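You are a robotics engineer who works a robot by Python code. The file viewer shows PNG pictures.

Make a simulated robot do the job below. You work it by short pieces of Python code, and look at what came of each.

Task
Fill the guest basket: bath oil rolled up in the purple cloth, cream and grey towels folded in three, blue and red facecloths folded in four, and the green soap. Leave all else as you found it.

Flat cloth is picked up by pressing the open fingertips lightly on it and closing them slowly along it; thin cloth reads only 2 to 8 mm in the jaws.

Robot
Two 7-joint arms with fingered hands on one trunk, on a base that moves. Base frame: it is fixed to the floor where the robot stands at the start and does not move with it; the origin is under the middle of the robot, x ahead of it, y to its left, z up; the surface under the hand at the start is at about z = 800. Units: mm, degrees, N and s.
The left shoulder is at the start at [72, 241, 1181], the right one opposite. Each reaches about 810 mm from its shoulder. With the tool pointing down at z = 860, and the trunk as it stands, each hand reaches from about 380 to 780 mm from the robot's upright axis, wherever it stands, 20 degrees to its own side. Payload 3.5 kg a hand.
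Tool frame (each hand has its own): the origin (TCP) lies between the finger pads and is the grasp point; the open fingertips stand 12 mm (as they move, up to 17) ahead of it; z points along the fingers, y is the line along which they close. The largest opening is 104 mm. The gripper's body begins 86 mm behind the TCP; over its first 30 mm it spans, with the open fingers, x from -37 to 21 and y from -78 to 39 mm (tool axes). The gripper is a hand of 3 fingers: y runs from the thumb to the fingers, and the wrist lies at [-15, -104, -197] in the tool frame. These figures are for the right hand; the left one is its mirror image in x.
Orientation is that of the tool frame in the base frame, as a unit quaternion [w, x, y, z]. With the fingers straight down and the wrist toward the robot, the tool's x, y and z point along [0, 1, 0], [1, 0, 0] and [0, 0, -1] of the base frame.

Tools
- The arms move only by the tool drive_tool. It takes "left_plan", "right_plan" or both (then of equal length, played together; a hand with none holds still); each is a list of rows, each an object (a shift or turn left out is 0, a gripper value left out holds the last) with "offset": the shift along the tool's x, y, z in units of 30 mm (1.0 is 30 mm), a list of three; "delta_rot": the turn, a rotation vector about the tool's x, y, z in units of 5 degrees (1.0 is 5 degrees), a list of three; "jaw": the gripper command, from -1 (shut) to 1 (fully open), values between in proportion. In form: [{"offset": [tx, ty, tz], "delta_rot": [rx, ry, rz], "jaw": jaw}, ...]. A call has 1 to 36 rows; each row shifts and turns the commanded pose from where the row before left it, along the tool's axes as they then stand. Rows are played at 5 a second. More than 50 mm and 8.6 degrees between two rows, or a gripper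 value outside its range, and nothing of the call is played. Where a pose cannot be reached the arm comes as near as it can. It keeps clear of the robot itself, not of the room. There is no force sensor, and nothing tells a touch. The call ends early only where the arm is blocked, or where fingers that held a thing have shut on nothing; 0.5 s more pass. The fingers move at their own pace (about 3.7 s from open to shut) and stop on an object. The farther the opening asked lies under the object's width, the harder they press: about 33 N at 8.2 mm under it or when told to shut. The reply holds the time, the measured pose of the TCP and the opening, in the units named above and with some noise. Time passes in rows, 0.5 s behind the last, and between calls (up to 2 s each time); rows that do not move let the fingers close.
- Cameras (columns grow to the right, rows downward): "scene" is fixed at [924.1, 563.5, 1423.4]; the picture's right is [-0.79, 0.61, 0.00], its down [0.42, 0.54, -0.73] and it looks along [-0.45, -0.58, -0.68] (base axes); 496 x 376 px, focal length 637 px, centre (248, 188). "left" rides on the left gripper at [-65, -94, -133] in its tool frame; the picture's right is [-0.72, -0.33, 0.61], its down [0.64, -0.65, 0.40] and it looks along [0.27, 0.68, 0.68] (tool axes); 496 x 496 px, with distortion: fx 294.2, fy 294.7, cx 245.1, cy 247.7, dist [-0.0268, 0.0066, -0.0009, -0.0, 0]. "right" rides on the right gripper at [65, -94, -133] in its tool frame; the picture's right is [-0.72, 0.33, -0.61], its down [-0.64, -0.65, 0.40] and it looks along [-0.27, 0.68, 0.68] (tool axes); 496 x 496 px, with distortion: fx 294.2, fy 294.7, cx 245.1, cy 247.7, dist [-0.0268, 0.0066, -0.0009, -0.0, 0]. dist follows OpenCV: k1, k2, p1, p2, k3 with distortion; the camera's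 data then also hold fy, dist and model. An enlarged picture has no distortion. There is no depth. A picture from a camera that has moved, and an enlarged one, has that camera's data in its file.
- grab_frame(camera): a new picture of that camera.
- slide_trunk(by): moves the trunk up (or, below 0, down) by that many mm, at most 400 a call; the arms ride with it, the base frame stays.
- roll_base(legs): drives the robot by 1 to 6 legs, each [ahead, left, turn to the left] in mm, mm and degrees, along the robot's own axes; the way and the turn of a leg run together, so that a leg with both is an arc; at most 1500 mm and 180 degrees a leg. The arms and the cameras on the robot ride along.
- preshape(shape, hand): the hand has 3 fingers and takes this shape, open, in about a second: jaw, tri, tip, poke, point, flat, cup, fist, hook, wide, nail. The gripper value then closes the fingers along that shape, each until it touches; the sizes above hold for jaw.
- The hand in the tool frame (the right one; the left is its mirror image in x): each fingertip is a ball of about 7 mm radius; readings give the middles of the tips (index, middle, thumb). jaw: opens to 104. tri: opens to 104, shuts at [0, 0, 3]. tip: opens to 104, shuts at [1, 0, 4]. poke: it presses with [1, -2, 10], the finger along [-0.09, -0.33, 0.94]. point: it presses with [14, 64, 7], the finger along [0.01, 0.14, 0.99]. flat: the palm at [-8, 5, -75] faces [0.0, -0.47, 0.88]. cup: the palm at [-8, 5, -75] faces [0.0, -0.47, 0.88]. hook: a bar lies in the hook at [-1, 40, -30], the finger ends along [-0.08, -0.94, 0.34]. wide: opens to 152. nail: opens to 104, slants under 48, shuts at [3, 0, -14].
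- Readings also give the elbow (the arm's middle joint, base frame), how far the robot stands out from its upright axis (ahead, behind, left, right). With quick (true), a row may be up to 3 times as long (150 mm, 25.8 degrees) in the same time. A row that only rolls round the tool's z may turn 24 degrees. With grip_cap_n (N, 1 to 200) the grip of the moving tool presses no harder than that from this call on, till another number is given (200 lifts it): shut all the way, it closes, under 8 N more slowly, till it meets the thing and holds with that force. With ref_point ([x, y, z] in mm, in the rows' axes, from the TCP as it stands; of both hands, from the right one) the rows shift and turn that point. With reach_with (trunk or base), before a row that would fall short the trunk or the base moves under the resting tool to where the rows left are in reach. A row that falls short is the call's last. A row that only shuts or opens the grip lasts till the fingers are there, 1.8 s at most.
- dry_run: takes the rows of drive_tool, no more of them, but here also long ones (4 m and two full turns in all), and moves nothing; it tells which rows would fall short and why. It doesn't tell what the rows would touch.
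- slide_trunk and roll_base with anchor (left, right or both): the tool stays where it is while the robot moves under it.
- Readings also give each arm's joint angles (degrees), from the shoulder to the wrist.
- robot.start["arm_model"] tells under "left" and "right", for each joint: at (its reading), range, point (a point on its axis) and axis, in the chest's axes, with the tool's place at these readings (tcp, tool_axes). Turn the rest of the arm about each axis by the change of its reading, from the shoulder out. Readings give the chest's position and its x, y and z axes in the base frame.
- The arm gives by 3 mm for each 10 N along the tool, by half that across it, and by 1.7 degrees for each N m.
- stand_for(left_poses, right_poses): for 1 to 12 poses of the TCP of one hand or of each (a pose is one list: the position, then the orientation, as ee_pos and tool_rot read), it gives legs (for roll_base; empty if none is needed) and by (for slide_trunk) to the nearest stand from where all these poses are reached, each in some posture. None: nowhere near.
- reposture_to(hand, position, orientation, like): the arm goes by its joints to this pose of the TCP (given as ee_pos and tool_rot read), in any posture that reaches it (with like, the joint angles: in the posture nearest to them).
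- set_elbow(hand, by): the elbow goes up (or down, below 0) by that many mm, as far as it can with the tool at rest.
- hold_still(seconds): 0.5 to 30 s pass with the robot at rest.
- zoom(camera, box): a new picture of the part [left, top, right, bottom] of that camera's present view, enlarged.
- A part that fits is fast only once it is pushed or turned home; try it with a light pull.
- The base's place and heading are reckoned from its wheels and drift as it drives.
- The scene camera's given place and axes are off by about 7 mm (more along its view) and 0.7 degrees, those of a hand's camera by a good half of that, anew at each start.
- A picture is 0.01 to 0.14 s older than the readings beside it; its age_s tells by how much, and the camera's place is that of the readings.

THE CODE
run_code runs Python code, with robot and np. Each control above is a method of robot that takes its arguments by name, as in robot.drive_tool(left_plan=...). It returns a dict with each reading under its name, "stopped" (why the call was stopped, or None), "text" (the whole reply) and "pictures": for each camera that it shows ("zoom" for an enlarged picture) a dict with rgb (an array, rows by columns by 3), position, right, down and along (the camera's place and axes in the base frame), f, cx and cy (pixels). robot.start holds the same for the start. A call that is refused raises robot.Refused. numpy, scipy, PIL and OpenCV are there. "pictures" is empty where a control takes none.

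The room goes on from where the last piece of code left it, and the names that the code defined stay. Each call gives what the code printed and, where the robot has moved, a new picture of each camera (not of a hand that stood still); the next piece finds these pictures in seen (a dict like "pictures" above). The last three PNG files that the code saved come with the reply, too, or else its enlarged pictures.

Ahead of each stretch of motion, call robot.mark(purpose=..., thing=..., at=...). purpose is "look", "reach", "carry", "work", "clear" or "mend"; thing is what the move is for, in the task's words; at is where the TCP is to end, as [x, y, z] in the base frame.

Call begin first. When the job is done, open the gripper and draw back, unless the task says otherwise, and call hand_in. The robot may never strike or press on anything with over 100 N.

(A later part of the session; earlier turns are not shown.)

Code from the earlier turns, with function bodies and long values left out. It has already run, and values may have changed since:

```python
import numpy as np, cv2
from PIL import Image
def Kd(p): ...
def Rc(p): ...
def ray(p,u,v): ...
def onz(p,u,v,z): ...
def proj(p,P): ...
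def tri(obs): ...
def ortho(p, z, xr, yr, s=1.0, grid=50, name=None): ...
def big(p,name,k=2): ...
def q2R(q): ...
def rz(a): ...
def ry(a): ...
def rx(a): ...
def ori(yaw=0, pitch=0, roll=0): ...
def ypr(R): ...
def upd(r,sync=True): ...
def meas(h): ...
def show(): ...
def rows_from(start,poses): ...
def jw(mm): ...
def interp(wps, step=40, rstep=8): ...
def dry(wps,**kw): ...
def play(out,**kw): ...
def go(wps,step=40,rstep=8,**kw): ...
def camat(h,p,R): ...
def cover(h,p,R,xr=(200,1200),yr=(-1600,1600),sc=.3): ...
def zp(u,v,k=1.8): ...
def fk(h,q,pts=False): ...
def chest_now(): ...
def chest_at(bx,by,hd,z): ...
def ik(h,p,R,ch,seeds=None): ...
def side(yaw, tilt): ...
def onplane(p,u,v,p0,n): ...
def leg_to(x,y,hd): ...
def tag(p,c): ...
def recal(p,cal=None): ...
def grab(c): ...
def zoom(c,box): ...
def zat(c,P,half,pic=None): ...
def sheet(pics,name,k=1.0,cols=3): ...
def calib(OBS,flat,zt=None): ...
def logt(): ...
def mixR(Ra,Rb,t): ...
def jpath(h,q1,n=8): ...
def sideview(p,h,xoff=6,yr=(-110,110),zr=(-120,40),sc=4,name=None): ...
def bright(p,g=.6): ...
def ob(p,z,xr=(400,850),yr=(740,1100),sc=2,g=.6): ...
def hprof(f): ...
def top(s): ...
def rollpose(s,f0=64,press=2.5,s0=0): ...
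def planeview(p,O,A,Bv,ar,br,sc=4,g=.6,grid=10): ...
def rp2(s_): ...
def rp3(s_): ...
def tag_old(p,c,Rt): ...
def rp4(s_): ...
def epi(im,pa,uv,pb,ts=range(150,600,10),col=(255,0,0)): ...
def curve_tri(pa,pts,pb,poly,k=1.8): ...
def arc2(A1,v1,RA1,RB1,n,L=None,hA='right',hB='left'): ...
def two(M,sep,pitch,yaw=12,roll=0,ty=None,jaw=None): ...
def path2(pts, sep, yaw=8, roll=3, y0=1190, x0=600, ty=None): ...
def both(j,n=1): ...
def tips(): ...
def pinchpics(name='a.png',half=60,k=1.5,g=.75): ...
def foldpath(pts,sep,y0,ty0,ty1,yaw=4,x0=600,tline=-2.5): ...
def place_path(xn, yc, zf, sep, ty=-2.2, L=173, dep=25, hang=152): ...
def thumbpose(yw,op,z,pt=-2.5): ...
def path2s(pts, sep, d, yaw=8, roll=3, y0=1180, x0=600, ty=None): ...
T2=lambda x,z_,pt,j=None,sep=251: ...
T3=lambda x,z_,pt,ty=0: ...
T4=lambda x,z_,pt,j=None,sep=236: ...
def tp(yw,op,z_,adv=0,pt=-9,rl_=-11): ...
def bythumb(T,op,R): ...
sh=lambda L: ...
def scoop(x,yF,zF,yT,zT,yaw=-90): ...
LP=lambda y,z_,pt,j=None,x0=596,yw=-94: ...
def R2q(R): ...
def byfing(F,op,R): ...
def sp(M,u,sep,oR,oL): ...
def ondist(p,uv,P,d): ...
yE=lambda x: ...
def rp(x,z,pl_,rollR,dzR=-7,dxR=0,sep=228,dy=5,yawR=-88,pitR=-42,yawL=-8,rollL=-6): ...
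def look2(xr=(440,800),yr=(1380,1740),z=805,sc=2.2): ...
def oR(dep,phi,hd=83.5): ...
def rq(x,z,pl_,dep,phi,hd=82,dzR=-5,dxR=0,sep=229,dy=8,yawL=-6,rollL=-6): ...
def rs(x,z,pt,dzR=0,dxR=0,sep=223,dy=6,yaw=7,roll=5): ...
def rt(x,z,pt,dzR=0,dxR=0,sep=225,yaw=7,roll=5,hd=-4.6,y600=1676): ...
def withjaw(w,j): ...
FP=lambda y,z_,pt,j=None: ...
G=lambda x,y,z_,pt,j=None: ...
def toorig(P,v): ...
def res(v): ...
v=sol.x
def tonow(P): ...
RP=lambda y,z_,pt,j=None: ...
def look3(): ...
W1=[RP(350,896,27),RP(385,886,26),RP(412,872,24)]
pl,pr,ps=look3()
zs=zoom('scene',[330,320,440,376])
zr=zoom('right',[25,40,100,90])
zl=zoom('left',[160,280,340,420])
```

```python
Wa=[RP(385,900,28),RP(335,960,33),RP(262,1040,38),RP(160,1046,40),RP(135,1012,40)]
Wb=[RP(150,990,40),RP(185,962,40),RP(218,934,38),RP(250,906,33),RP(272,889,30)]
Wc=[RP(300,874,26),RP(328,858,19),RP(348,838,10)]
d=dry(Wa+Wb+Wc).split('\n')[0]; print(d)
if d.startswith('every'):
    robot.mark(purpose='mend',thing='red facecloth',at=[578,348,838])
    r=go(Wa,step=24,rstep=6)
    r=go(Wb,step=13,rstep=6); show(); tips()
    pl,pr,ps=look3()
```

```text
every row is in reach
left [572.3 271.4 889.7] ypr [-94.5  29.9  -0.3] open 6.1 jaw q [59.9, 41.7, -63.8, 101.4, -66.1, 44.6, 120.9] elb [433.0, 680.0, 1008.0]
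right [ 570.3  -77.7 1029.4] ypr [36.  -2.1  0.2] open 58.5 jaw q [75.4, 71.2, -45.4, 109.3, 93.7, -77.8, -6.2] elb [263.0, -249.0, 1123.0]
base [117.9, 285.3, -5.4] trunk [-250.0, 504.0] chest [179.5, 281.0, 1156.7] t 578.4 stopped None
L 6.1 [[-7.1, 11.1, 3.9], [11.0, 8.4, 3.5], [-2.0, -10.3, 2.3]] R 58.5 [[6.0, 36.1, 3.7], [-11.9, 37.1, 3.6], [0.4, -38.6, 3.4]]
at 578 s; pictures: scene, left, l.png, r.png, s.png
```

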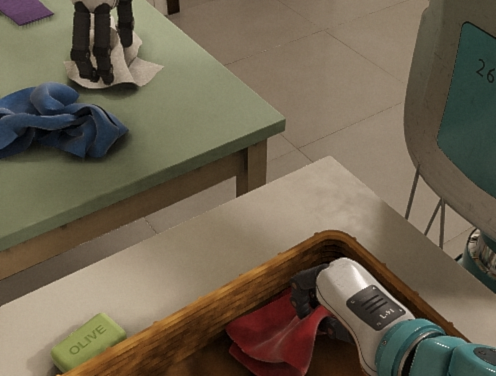

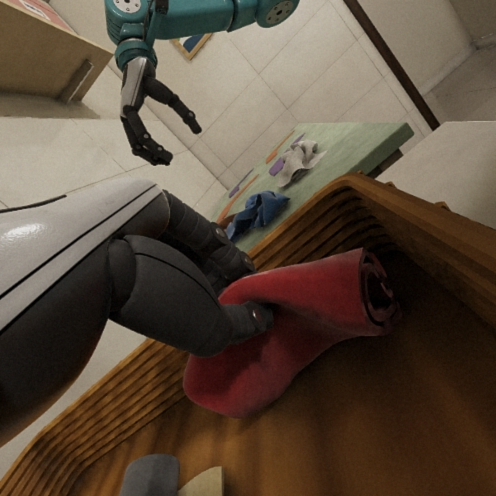

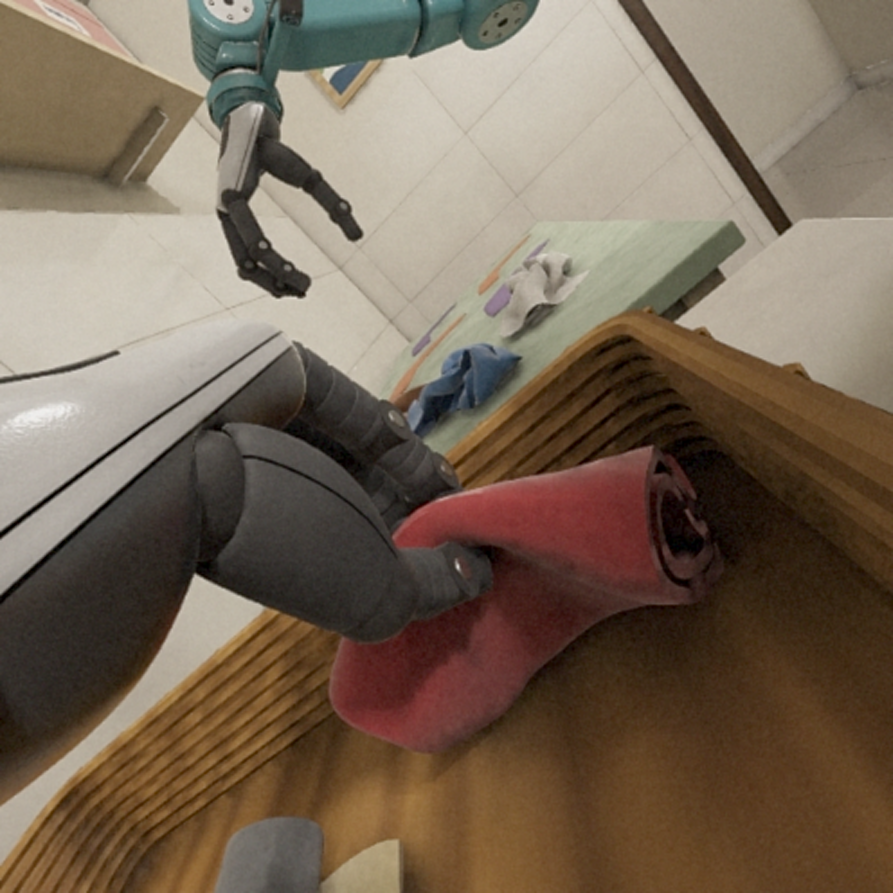

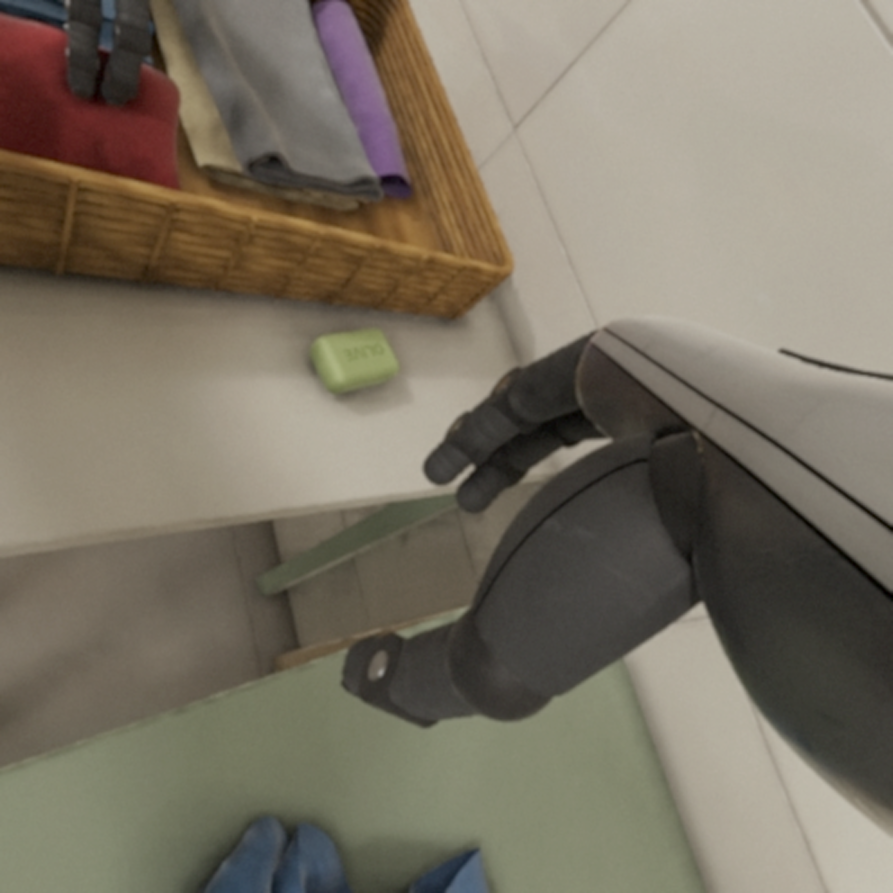

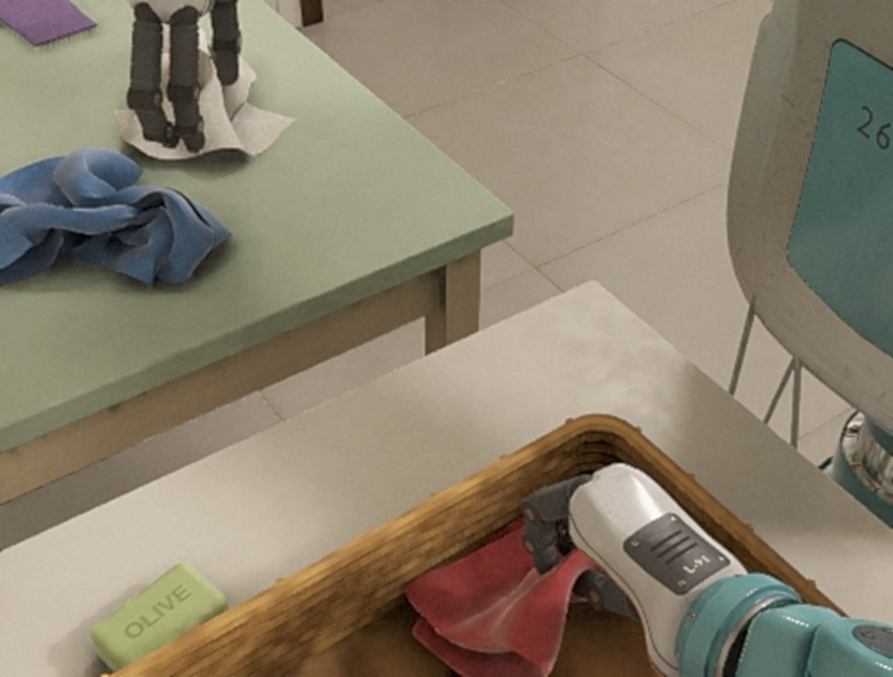

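```python
robot.mark(purpose='carry',thing='red facecloth',at=[578,348,838])
Wc=[RP(300,876,26),RP(328,860,19),RP(346,838,10)]
r=go(Wc,step=11,rstep=6); show(); tips()
pl=grab('left');ps=grab('scene')
Image.fromarray(cv2.resize(bright(pl,.7),None,fx=1.8,fy=1.8,interpolation=cv2.INTER_CUBIC)).save('l.png')
zs=zoom('scene',[200,260,400,376]); Image.fromarray(cv2.resize(bright(zs,.55),None,fx=1.8,fy=1.8,interpolation=cv2.INTER_CUBIC)).save('b.png')
zr=zoom('right',[0,0,140,140]); Image.fromarray(cv2.resize(bright(zr,.5),None,fx=1.8,fy=1.8,interpolation=cv2.INTER_CUBIC)).save('a.png')
```

```text
left [578.4 346.1 839.2] ypr [-94.8  10.   -0.2] open 5.3 jaw q [66.5, 47.2, -71.7, 102.3, -79.0, 52.7, 130.4] elb [434.0, 702.0, 1037.0]
right [ 570.3  -77.7 1029.3] ypr [36.  -2.1  0.2] open 58.5 jaw q [75.4, 71.2, -45.4, 109.3, 93.7, -77.8, -6.2] elb [263.0, -249.0, 1123.0]
base [117.9, 285.3, -5.4] trunk [-250.0, 504.0] chest [179.5, 280.9, 1156.7] t 580.6 stopped None
L 5.3 [[-7.1, 9.6, 4.2], [11.2, 8.1, 3.7], [-1.5, -10.8, 2.7]] R 58.5 [[6.0, 36.1, 3.7], [-11.9, 37.1, 3.6], [0.4, -38.6, 3.4]]
at 581 s; pictures: scene, left, l.png, b.png, a.png
```

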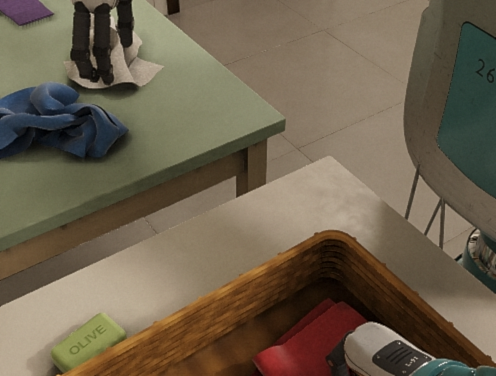

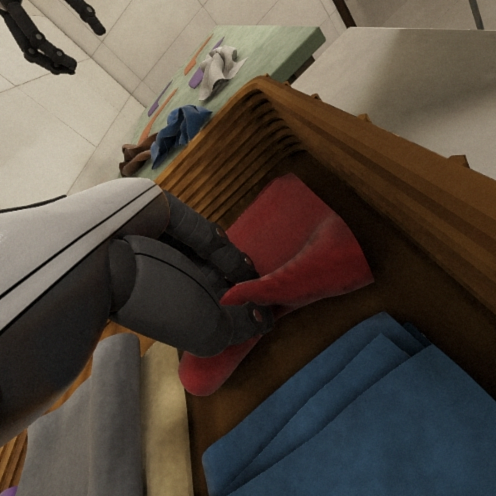

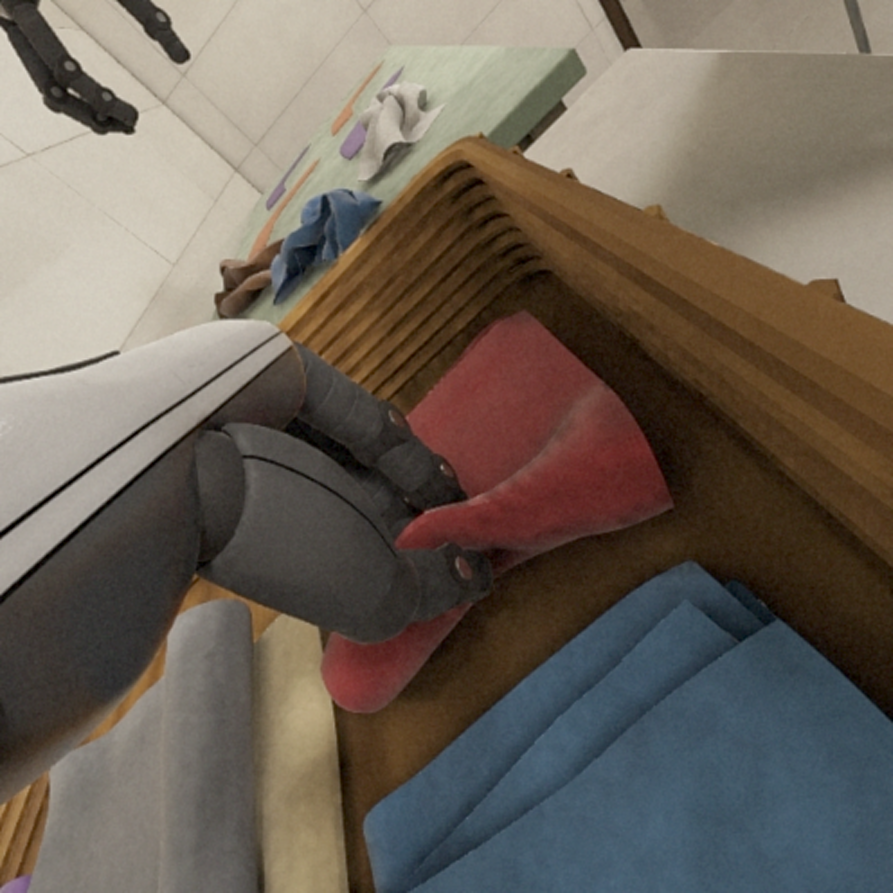

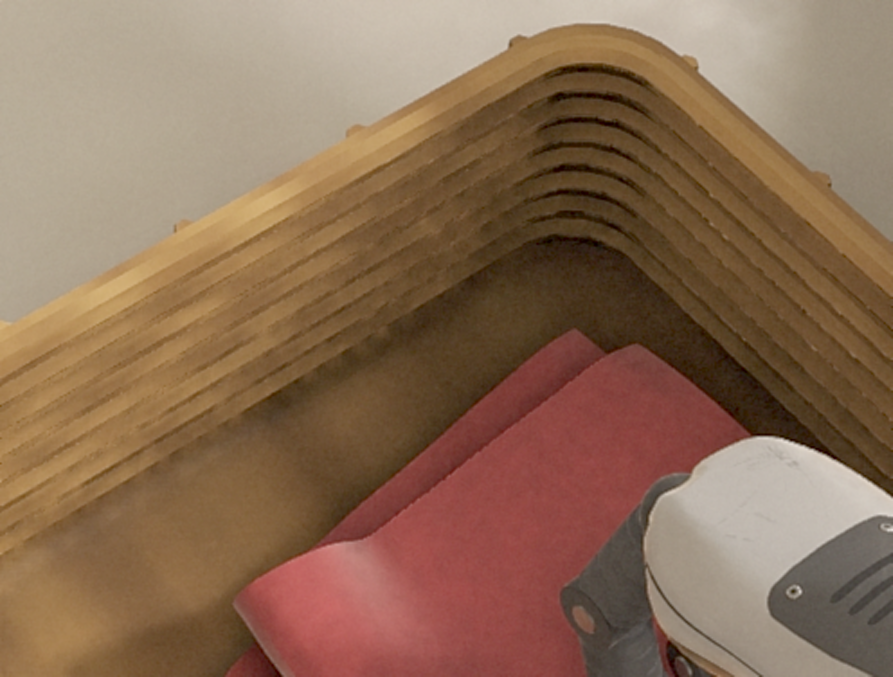

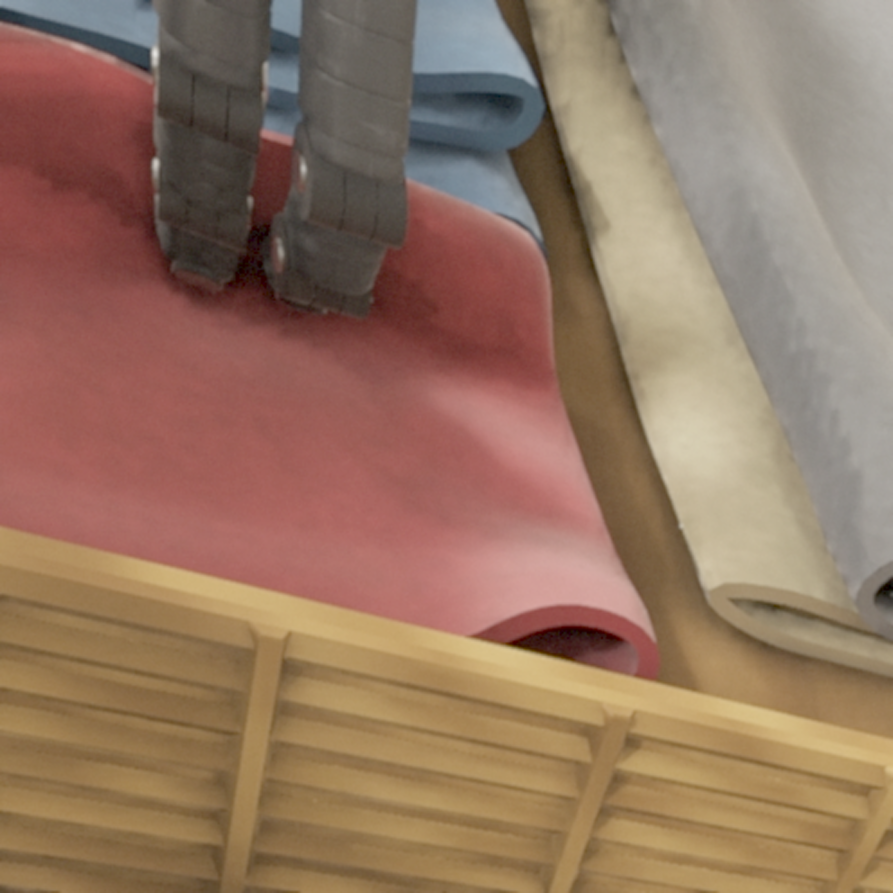

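```python
Wo=[RP(344,838,10,jw(38)),dict(RP(346,839,10,jw(38)),n=4),RP(362,853,8),RP(372,890,6),RP(385,960,4)]
d=dry(Wo).split('\n')[0]; print(d)
if d.startswith('every'):
    robot.mark(purpose='clear',thing='red facecloth',at=[581,385,960])
    r=go(Wo,step=18,rstep=6); show(); tips()
    pl,pr,ps=look3()
    Image.fromarray(ob(pl,825,(460,800),(170,560),sc=2.4)).save('r.png')
```

```text
every row is in reach
left [581.7 384.5 960.5] ypr [-95.    4.1  -0. ] open 39.5 jaw q [81.0, 52.2, -66.4, 108.7, -73.6, 68.4, 141.5] elb [441.0, 720.0, 1098.0]
right [ 570.2  -77.6 1029.3] ypr [36.  -2.1  0.2] open 58.5 jaw q [75.3, 71.2, -45.4, 109.3, 93.7, -77.8, -6.2] elb [263.0, -249.0, 1123.0]
base [117.9, 285.3, -5.4] trunk [-250.0, 504.0] chest [179.4, 281.0, 1156.6] t 583.9 stopped None
L 39.5 [[-6.2, 25.4, 3.8], [11.4, 26.0, 4.2], [0.5, -26.9, 2.3]] R 58.5 [[6.0, 36.1, 3.7], [-11.9, 37.1, 3.6], [0.4, -38.6, 3.4]]
at 584 s; pictures: scene, left, l.png, s.png, r.png
```

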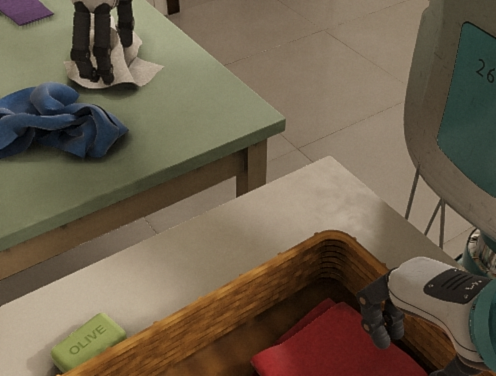

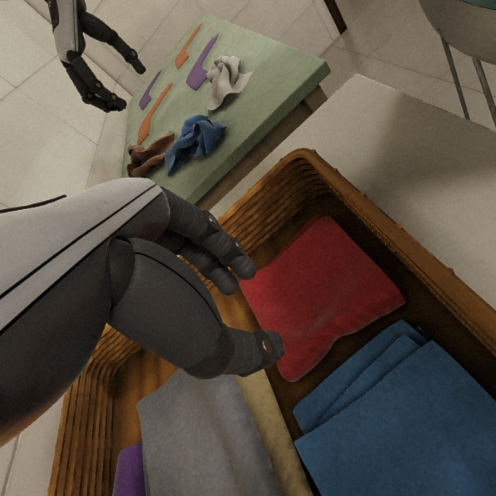

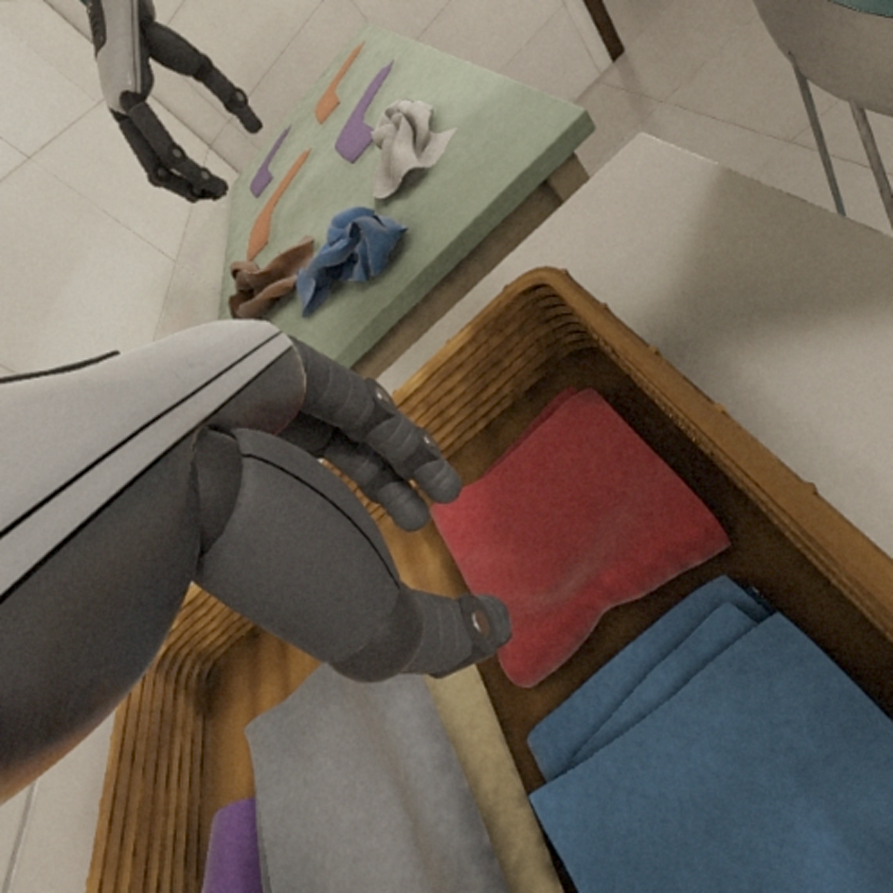

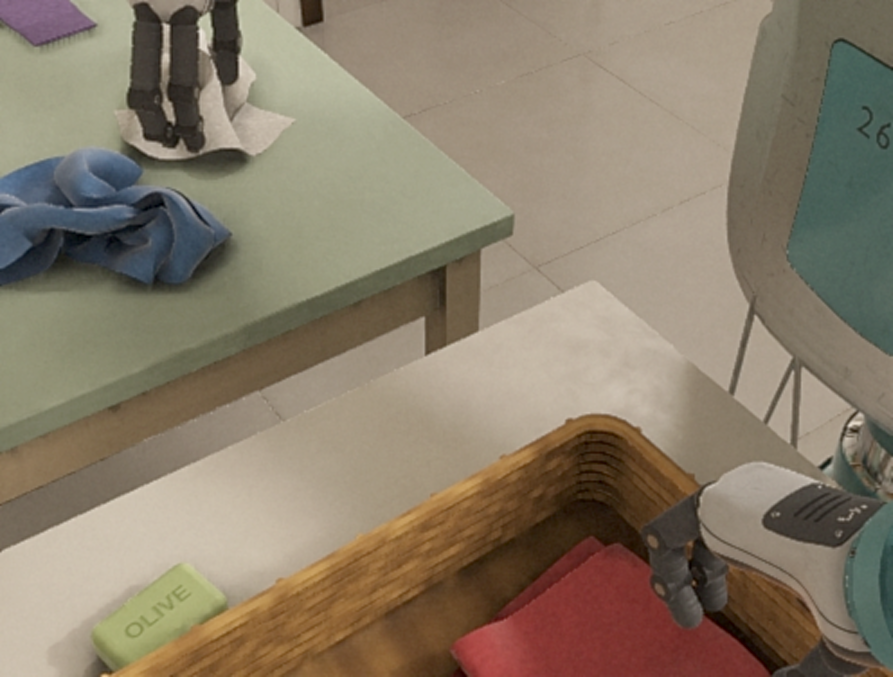

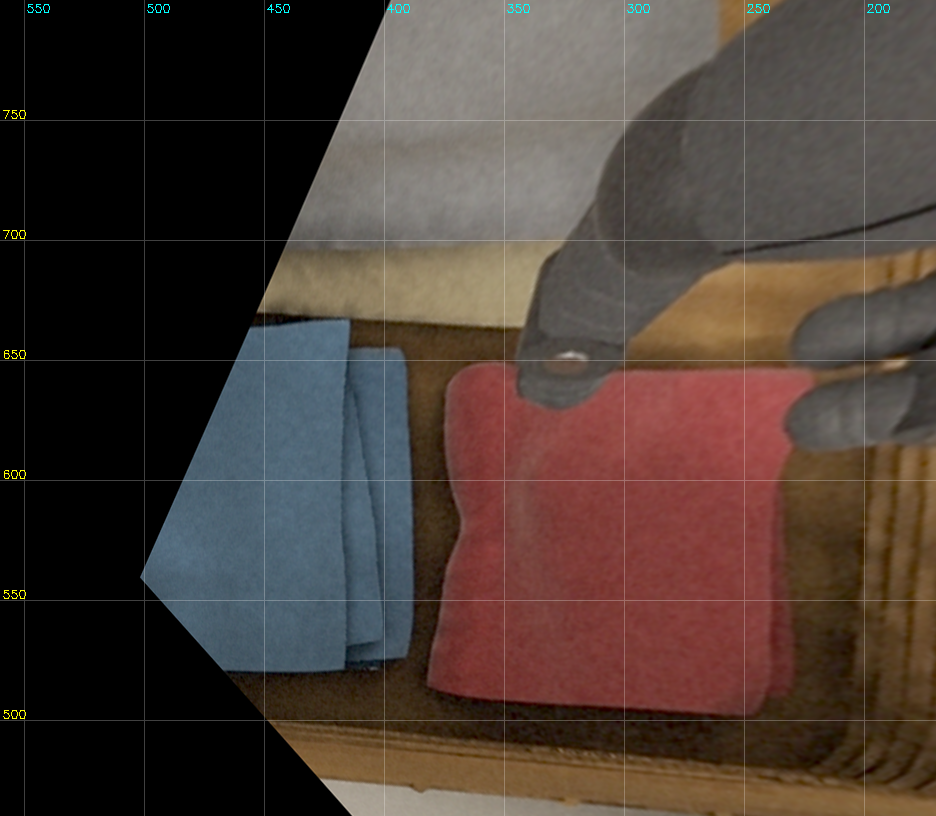

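```python
zr=zat('right',[753,105,815],45); zs=zoom('scene',[35,295,145,376])
a=ob(zr,824,(690,820),(50,180),sc=5,g=.8)
# scene picture in the present frame
psn=dict(zs); psn['position']=tonow(np.array(zs['position']))
for k in('right','down','along'): psn[k]=rz(-v[2])@np.array(zs[k])
b=ob(psn,824,(690,820),(50,180),sc=5,g=.8)
Image.fromarray(np.hstack([a,b])).save('a.png')
Image.fromarray(cv2.resize(bright(zr,.8),None,fx=1.6,fy=1.6,interpolation=cv2.INTER_CUBIC)).save('b.png')
```

```text
at 584 s; pictures: a.png, b.png
```

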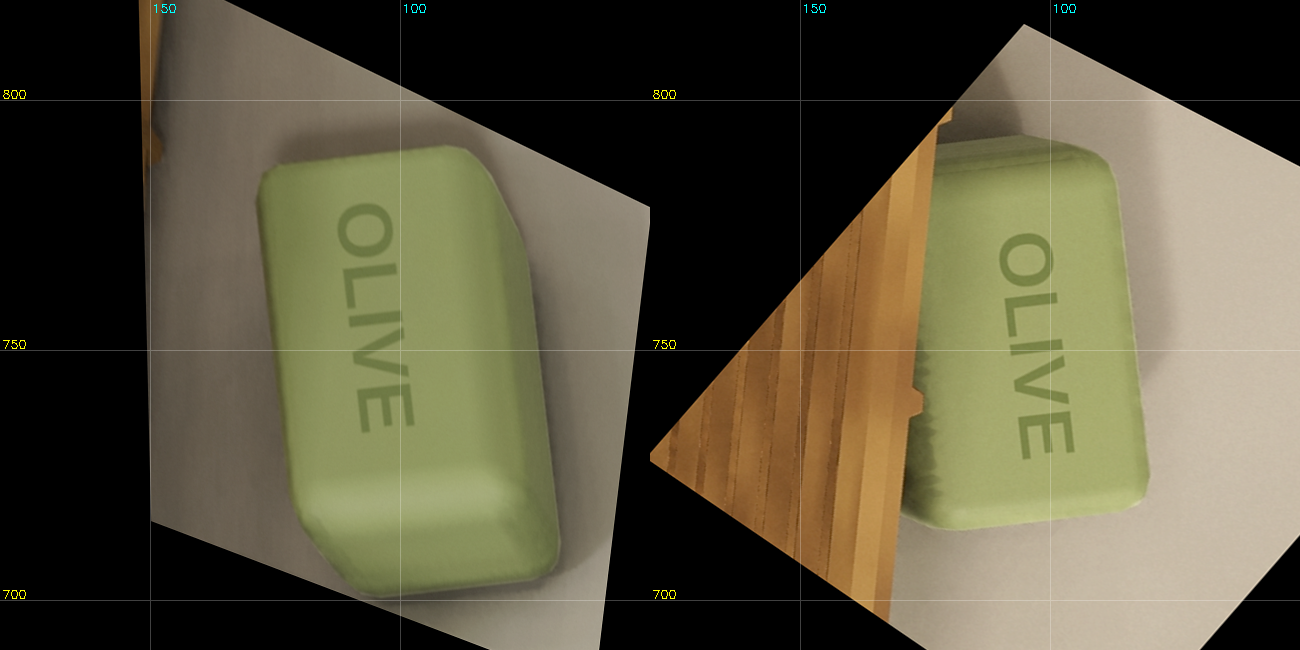

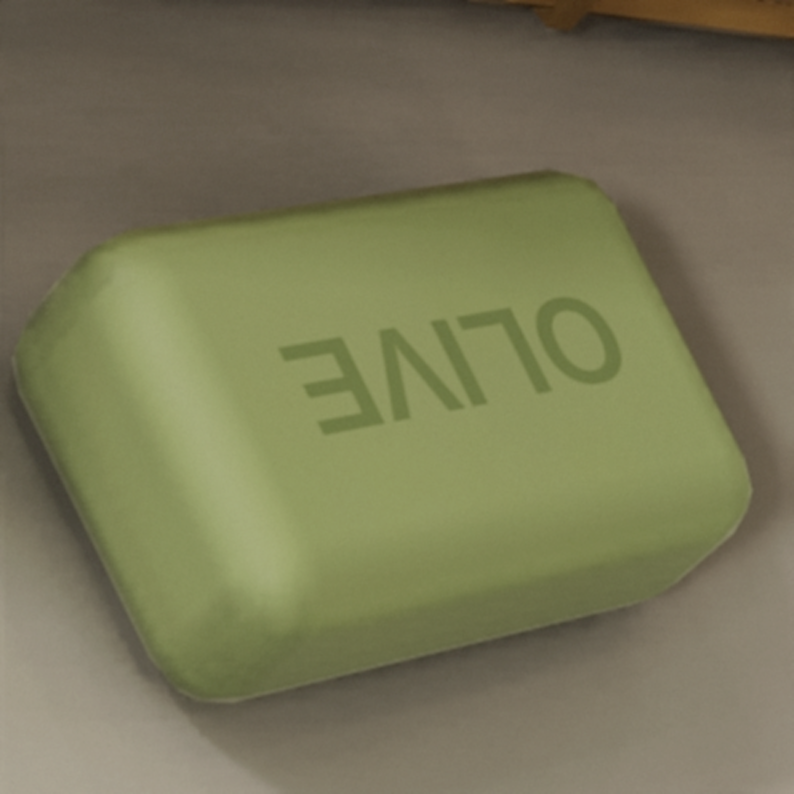

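```python
Rs=ori(6.5,0,0)
Wp=[{'right':([690,40,960],ori(18,0,0),jw(100)),'left':([560,450,1010],ori(-85,8),None)},
    {'right':([752,102,880],Rs,jw(100)),'left':([540,510,1040],ori(-75,12),None)}]
chk=Wp+[{'right':([752,102,818],Rs,None)},{'right':([752,102,945],Rs,None)},{'right':([775,228,945],ori(-4,0,0),None)},{'right':([775,228,826],ori(-4,0,0),None)}]
d=dry(chk).split('\n')[0]; print(d)
if d.startswith('every'):
    robot.mark(purpose='reach',thing='green soap',at=[752,102,818])
    r=go(Wp,step=28,rstep=7); show(); tips()
    pr2=grab('right'); zr2=zat('right',[752,103,815],90)
    Image.fromarray(cv2.resize(bright(pr2,.7),None,fx=1.8,fy=1.8,interpolation=cv2.INTER_CUBIC)).save('r.png')
    Image.fromarray(np.hstack([ob(zr,828,(690,820),(50,180),sc=5,g=.8),ob(zr2,828,(690,820),(50,180),sc=5,g=.8)])).save('a.png')
```

```text
every row is in reach
left [ 540.3  509.9 1039.8] ypr [-74.9  12.1   0.1] open 39.5 jaw q [78.0, 86.7, -55.5, 122.7, -55.8, 60.5, 141.9] elb [295.0, 813.0, 1153.0]
right [751.7 101.9 880. ] ypr [ 6.6 -0.2  0. ] open 95.0 jaw q [74.7, 25.2, -64.1, 80.0, 43.1, -69.2, 37.5] elb [427.0, -91.0, 1044.0]
base [117.9, 285.3, -5.4] trunk [-250.0, 504.0] chest [179.4, 280.8, 1156.9] t 586.9 stopped None
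L 39.5 [[-6.2, 25.4, 3.8], [11.4, 26.0, 4.2], [0.5, -26.9, 2.3]] R 95.0 [[6.2, 57.5, 3.1], [-10.6, 57.4, 5.2], [0.0, -57.2, 2.2]]
at 587 s; pictures: scene, right, left, r.png, a.png
```

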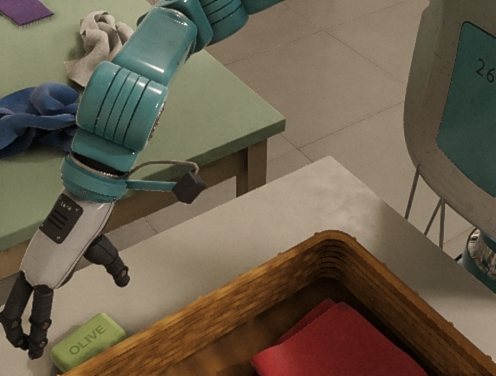

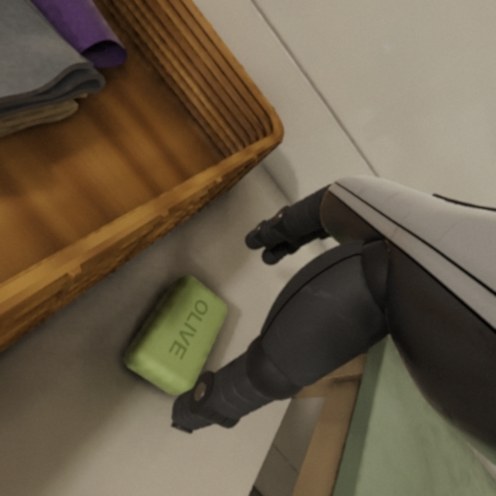

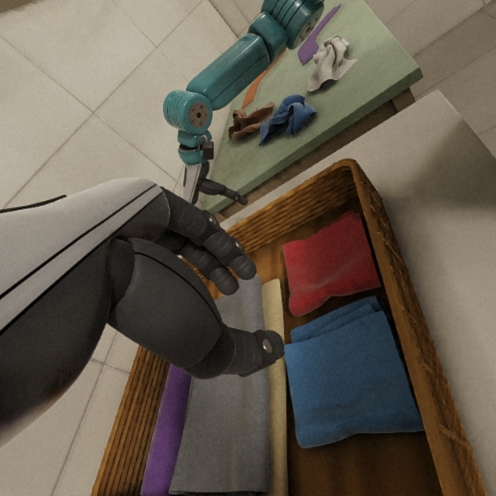

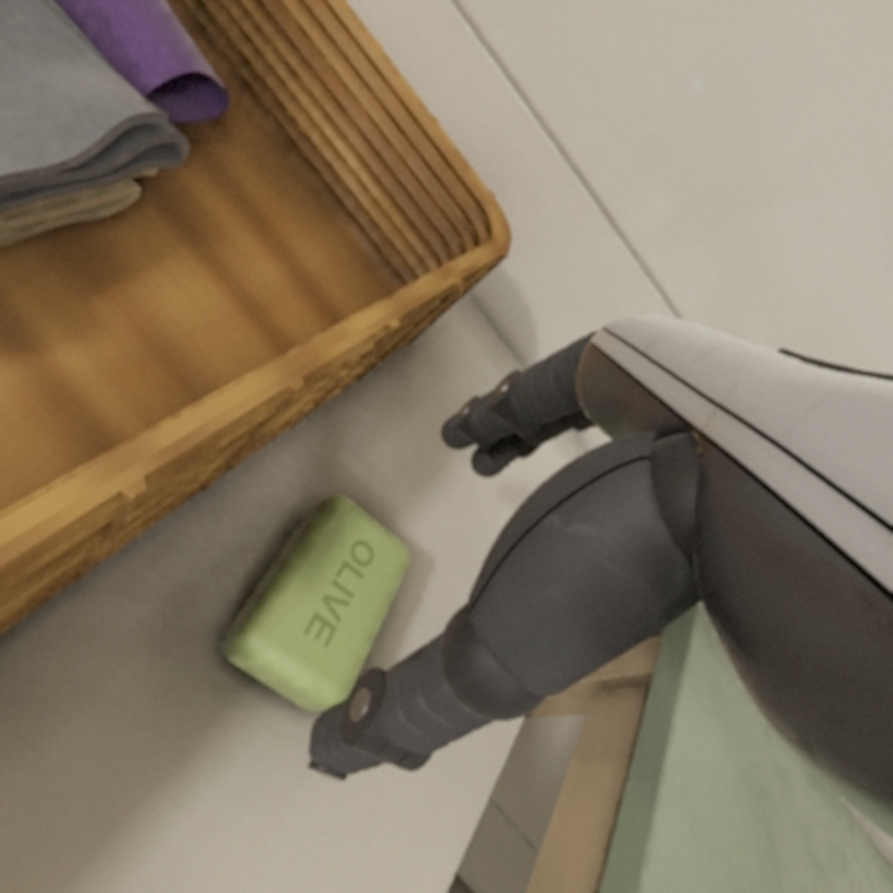

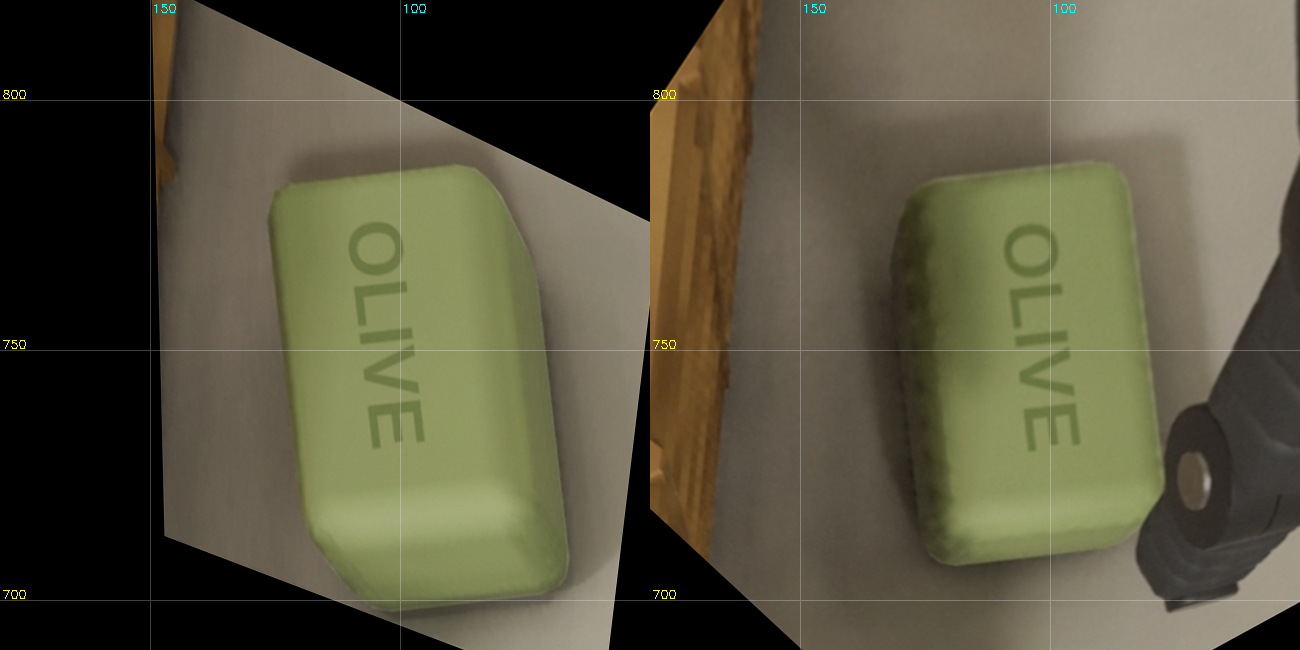

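```python
robot.mark(purpose='reach',thing='green soap',at=[752.5,103.5,818])
r=go([{'right':([752.5,103.5,836],Rs,None)},{'right':([752.5,103.5,818],Rs,None),'n':2}],step=22,rstep=7)
r=go([{'right':(None,None,jw(55)),'n':1},{'right':(None,None,jw(55)),'n':2}],grip_cap_n=10); show(); tips()
pr2=grab('right'); Image.fromarray(cv2.resize(bright(pr2,.7),None,fx=1.8,fy=1.8,interpolation=cv2.INTER_CUBIC)).save('r.png')
print('towel ends',[onz(pr2,*zp(*uv),815).round(0) for uv in [(100,100)]])
```

```text
left [ 540.2  510.  1040. ] ypr [-75.   12.1   0.1] open 39.5 jaw q [78.0, 86.7, -55.5, 122.7, -55.8, 60.6, 142.0] elb [295.0, 813.0, 1153.0]
right [752.3 103.4 817.6] ypr [ 6.6 -0.   0. ] open 68.8 jaw q [69.1, 23.4, -65.5, 74.8, 38.7, -61.7, 37.4] elb [418.0, -80.0, 1016.9]
base [117.9, 285.3, -5.4] trunk [-250.0, 504.0] chest [179.4, 281.0, 1156.9] t 589.9 stopped None
L 39.5 [[-6.2, 25.4, 3.8], [11.4, 26.0, 4.2], [0.5, -26.9, 2.3]] R 68.8 [[5.8, 42.9, 3.8], [-10.8, 43.9, 3.7], [-0.1, -40.8, 2.8]]
towel ends [array([790., 276., 815.])]
at 590 s; pictures: scene, right, r.png
```

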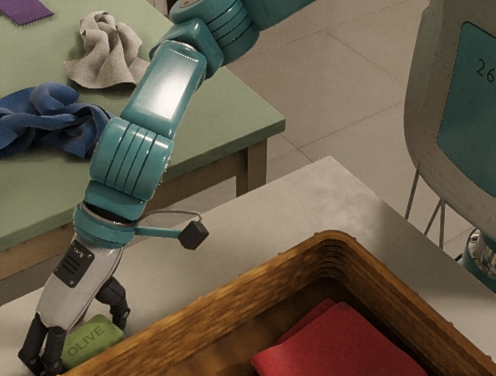

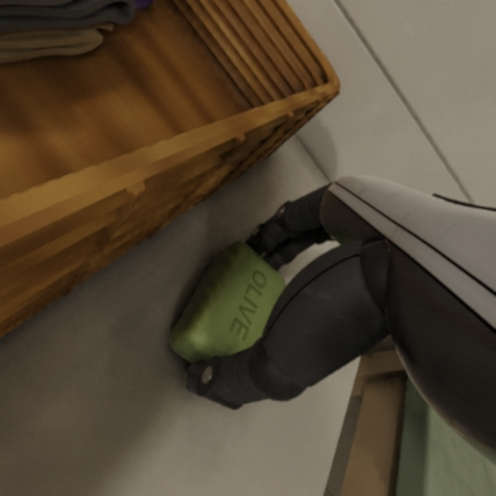

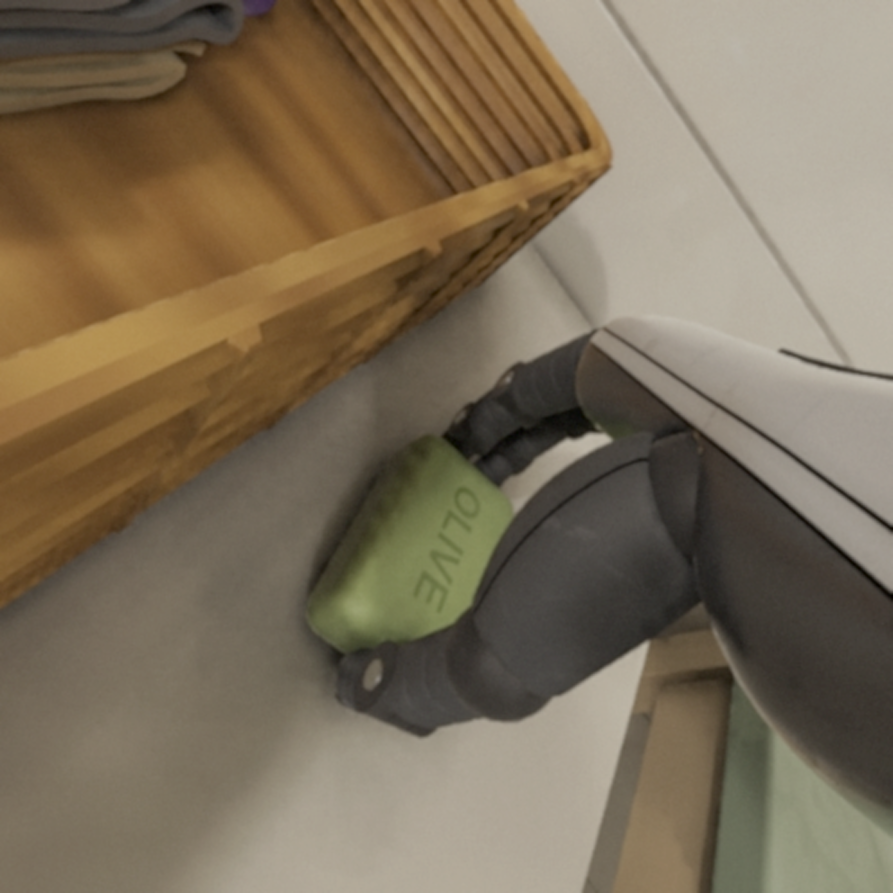

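```python
Rb=ori(-5,0,0)
Wc=[{'right':([752.5,103.5,850],Rs,None)},{'right':([753,108,915],ori(4,0,0),None)},{'right':([757,150,938],ori(0,0,0),None)},{'right':([762,205,934],Rb,None)},{'right':([765,227,905],Rb,None)},{'right':([765,227,860],Rb,None)}]
d=dry(Wc+[{'right':([765,227,825.5],Rb,None)}]).split('\n')[0]; print(d)
if d.startswith('every'):
    robot.mark(purpose='carry',thing='green soap',at=[765,227,825.5])
    r=go(Wc,step=18,rstep=7); show(); tips()
    pr2=grab('right'); Image.fromarray(cv2.resize(bright(pr2,.7),None,fx=1.8,fy=1.8,interpolation=cv2.INTER_CUBIC)).save('r.png')
    Image.fromarray(ob(pr2,812,(660,920),(130,360),sc=3,g=.7)).save('a.png')
```

```text
every row is in reach
left [ 540.3  509.9 1040.3] ypr [-75.   12.1   0.1] open 39.5 jaw q [78.0, 86.7, -55.5, 122.7, -55.8, 60.6, 142.1] elb [295.0, 812.0, 1153.0]
right [765.3 227.  860. ] ypr [-5.1  0.1 -0.2] open 69.2 jaw q [76.8, 2.1, -69.3, 62.4, 29.8, -74.1, 56.9] elb [458.0, 28.0, 1045.0]
base [117.9, 285.3, -5.4] trunk [-250.0, 504.0] chest [179.4, 281.0, 1156.9] t 594.2 stopped None
L 39.5 [[-6.2, 25.4, 3.8], [11.4, 26.0, 4.2], [0.5, -26.9, 2.3]] R 69.2 [[5.7, 44.0, 3.8], [-11.3, 44.8, 3.6], [-0.8, -41.2, 3.3]]
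at 594 s; pictures: scene, right, r.png, a.png
```

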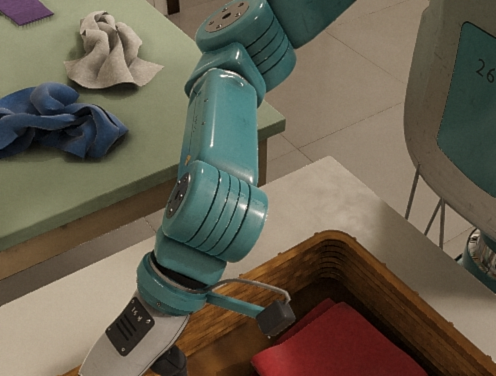

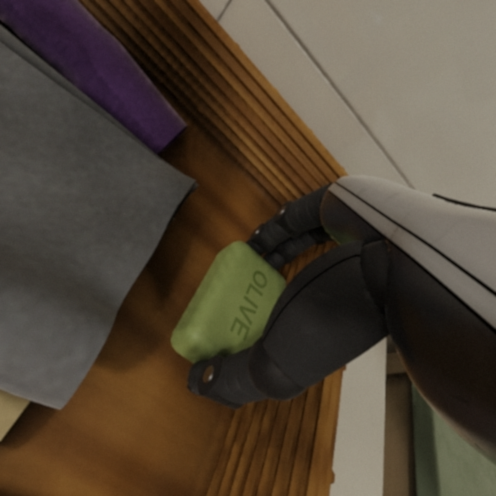

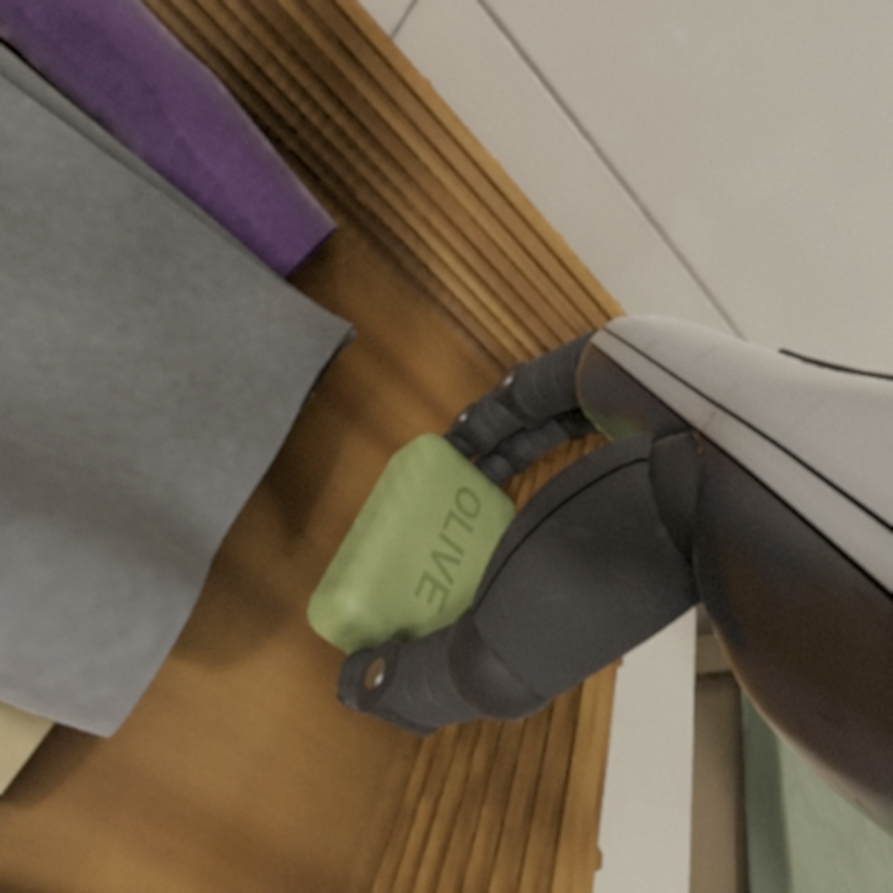

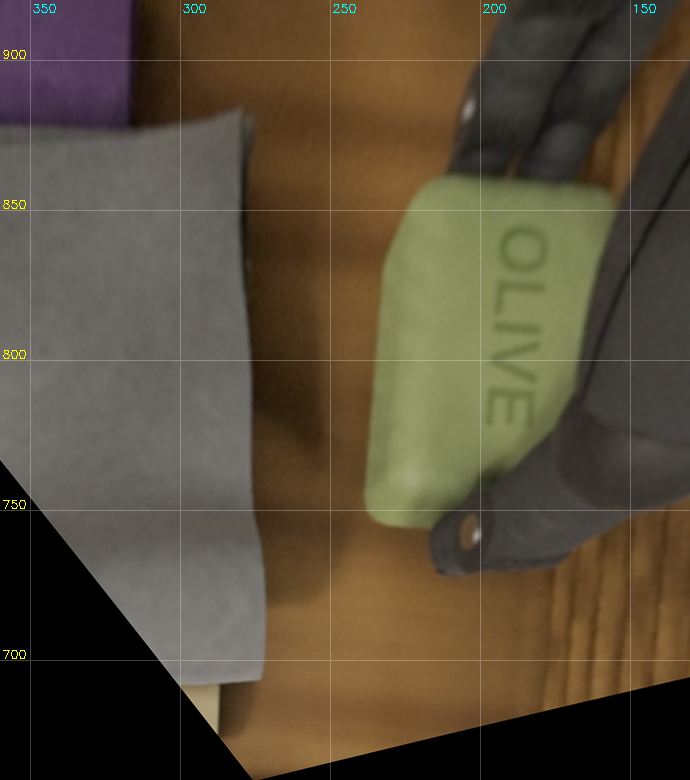

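```python
robot.mark(purpose='carry',thing='green soap',at=[765,228,825.3])
r=go([{'right':([765,228,836],Rb,None)},{'right':([765,228,825.3],Rb,None),'n':2}],step=14,rstep=7)
robot.mark(purpose='clear',thing='green soap',at=[640,150,1040])
r=go([{'right':(None,None,jw(92)),'n':1},{'right':(None,None,jw(92)),'n':2}]); tips()
Wd=[{'right':([765,228,870],Rb,None)},{'right':([755,222,945],ori(0,0),None)},{'right':([640,170,1040],ori(22,-4),jw(104)),'left':([530,520,1050],ori(-72,10),jw(104))}]
d=dry(Wd).split('\n')[0]; print(d)
if d.startswith('every'):
    r=go(Wd,step=28,rstep=7); show(); tips()
    pl,pr,ps=look3()
```

```text
L 39.5 [[-6.2, 25.4, 3.8], [11.4, 26.0, 4.2], [0.5, -26.9, 2.3]] R 91.2 [[6.7, 53.3, 3.4], [-10.7, 54.3, 4.0], [-0.2, -54.4, 3.4]]
every row is in reach
left [ 530.2  520.1 1049.7] ypr [-71.9  10.2  -0.1] open 100.3 jaw q [79.2, 89.5, -54.1, 125.0, -56.6, 61.8, 146.6] elb [281.0, 816.0, 1160.0]
right [ 639.5  169.6 1039.8] ypr [22.3 -3.9  0.1] open 96.9 jaw q [86.2, 24.6, -54.9, 103.7, 60.5, -96.0, 38.2] elb [444.0, -91.0, 1103.0]
base [117.9, 285.4, -5.4] trunk [-250.0, 504.0] chest [179.7, 281.1, 1156.8] t 599.7 stopped None
L 100.3 [[-6.1, 58.5, 3.2], [11.3, 59.7, 3.6], [-0.6, -60.3, 1.2]] R 96.9 [[6.2, 59.1, 3.1], [-11.7, 58.9, 3.5], [0.6, -58.8, 1.6]]
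at 600 s; pictures: scene, right, left, l.png, r.png, s.png
```

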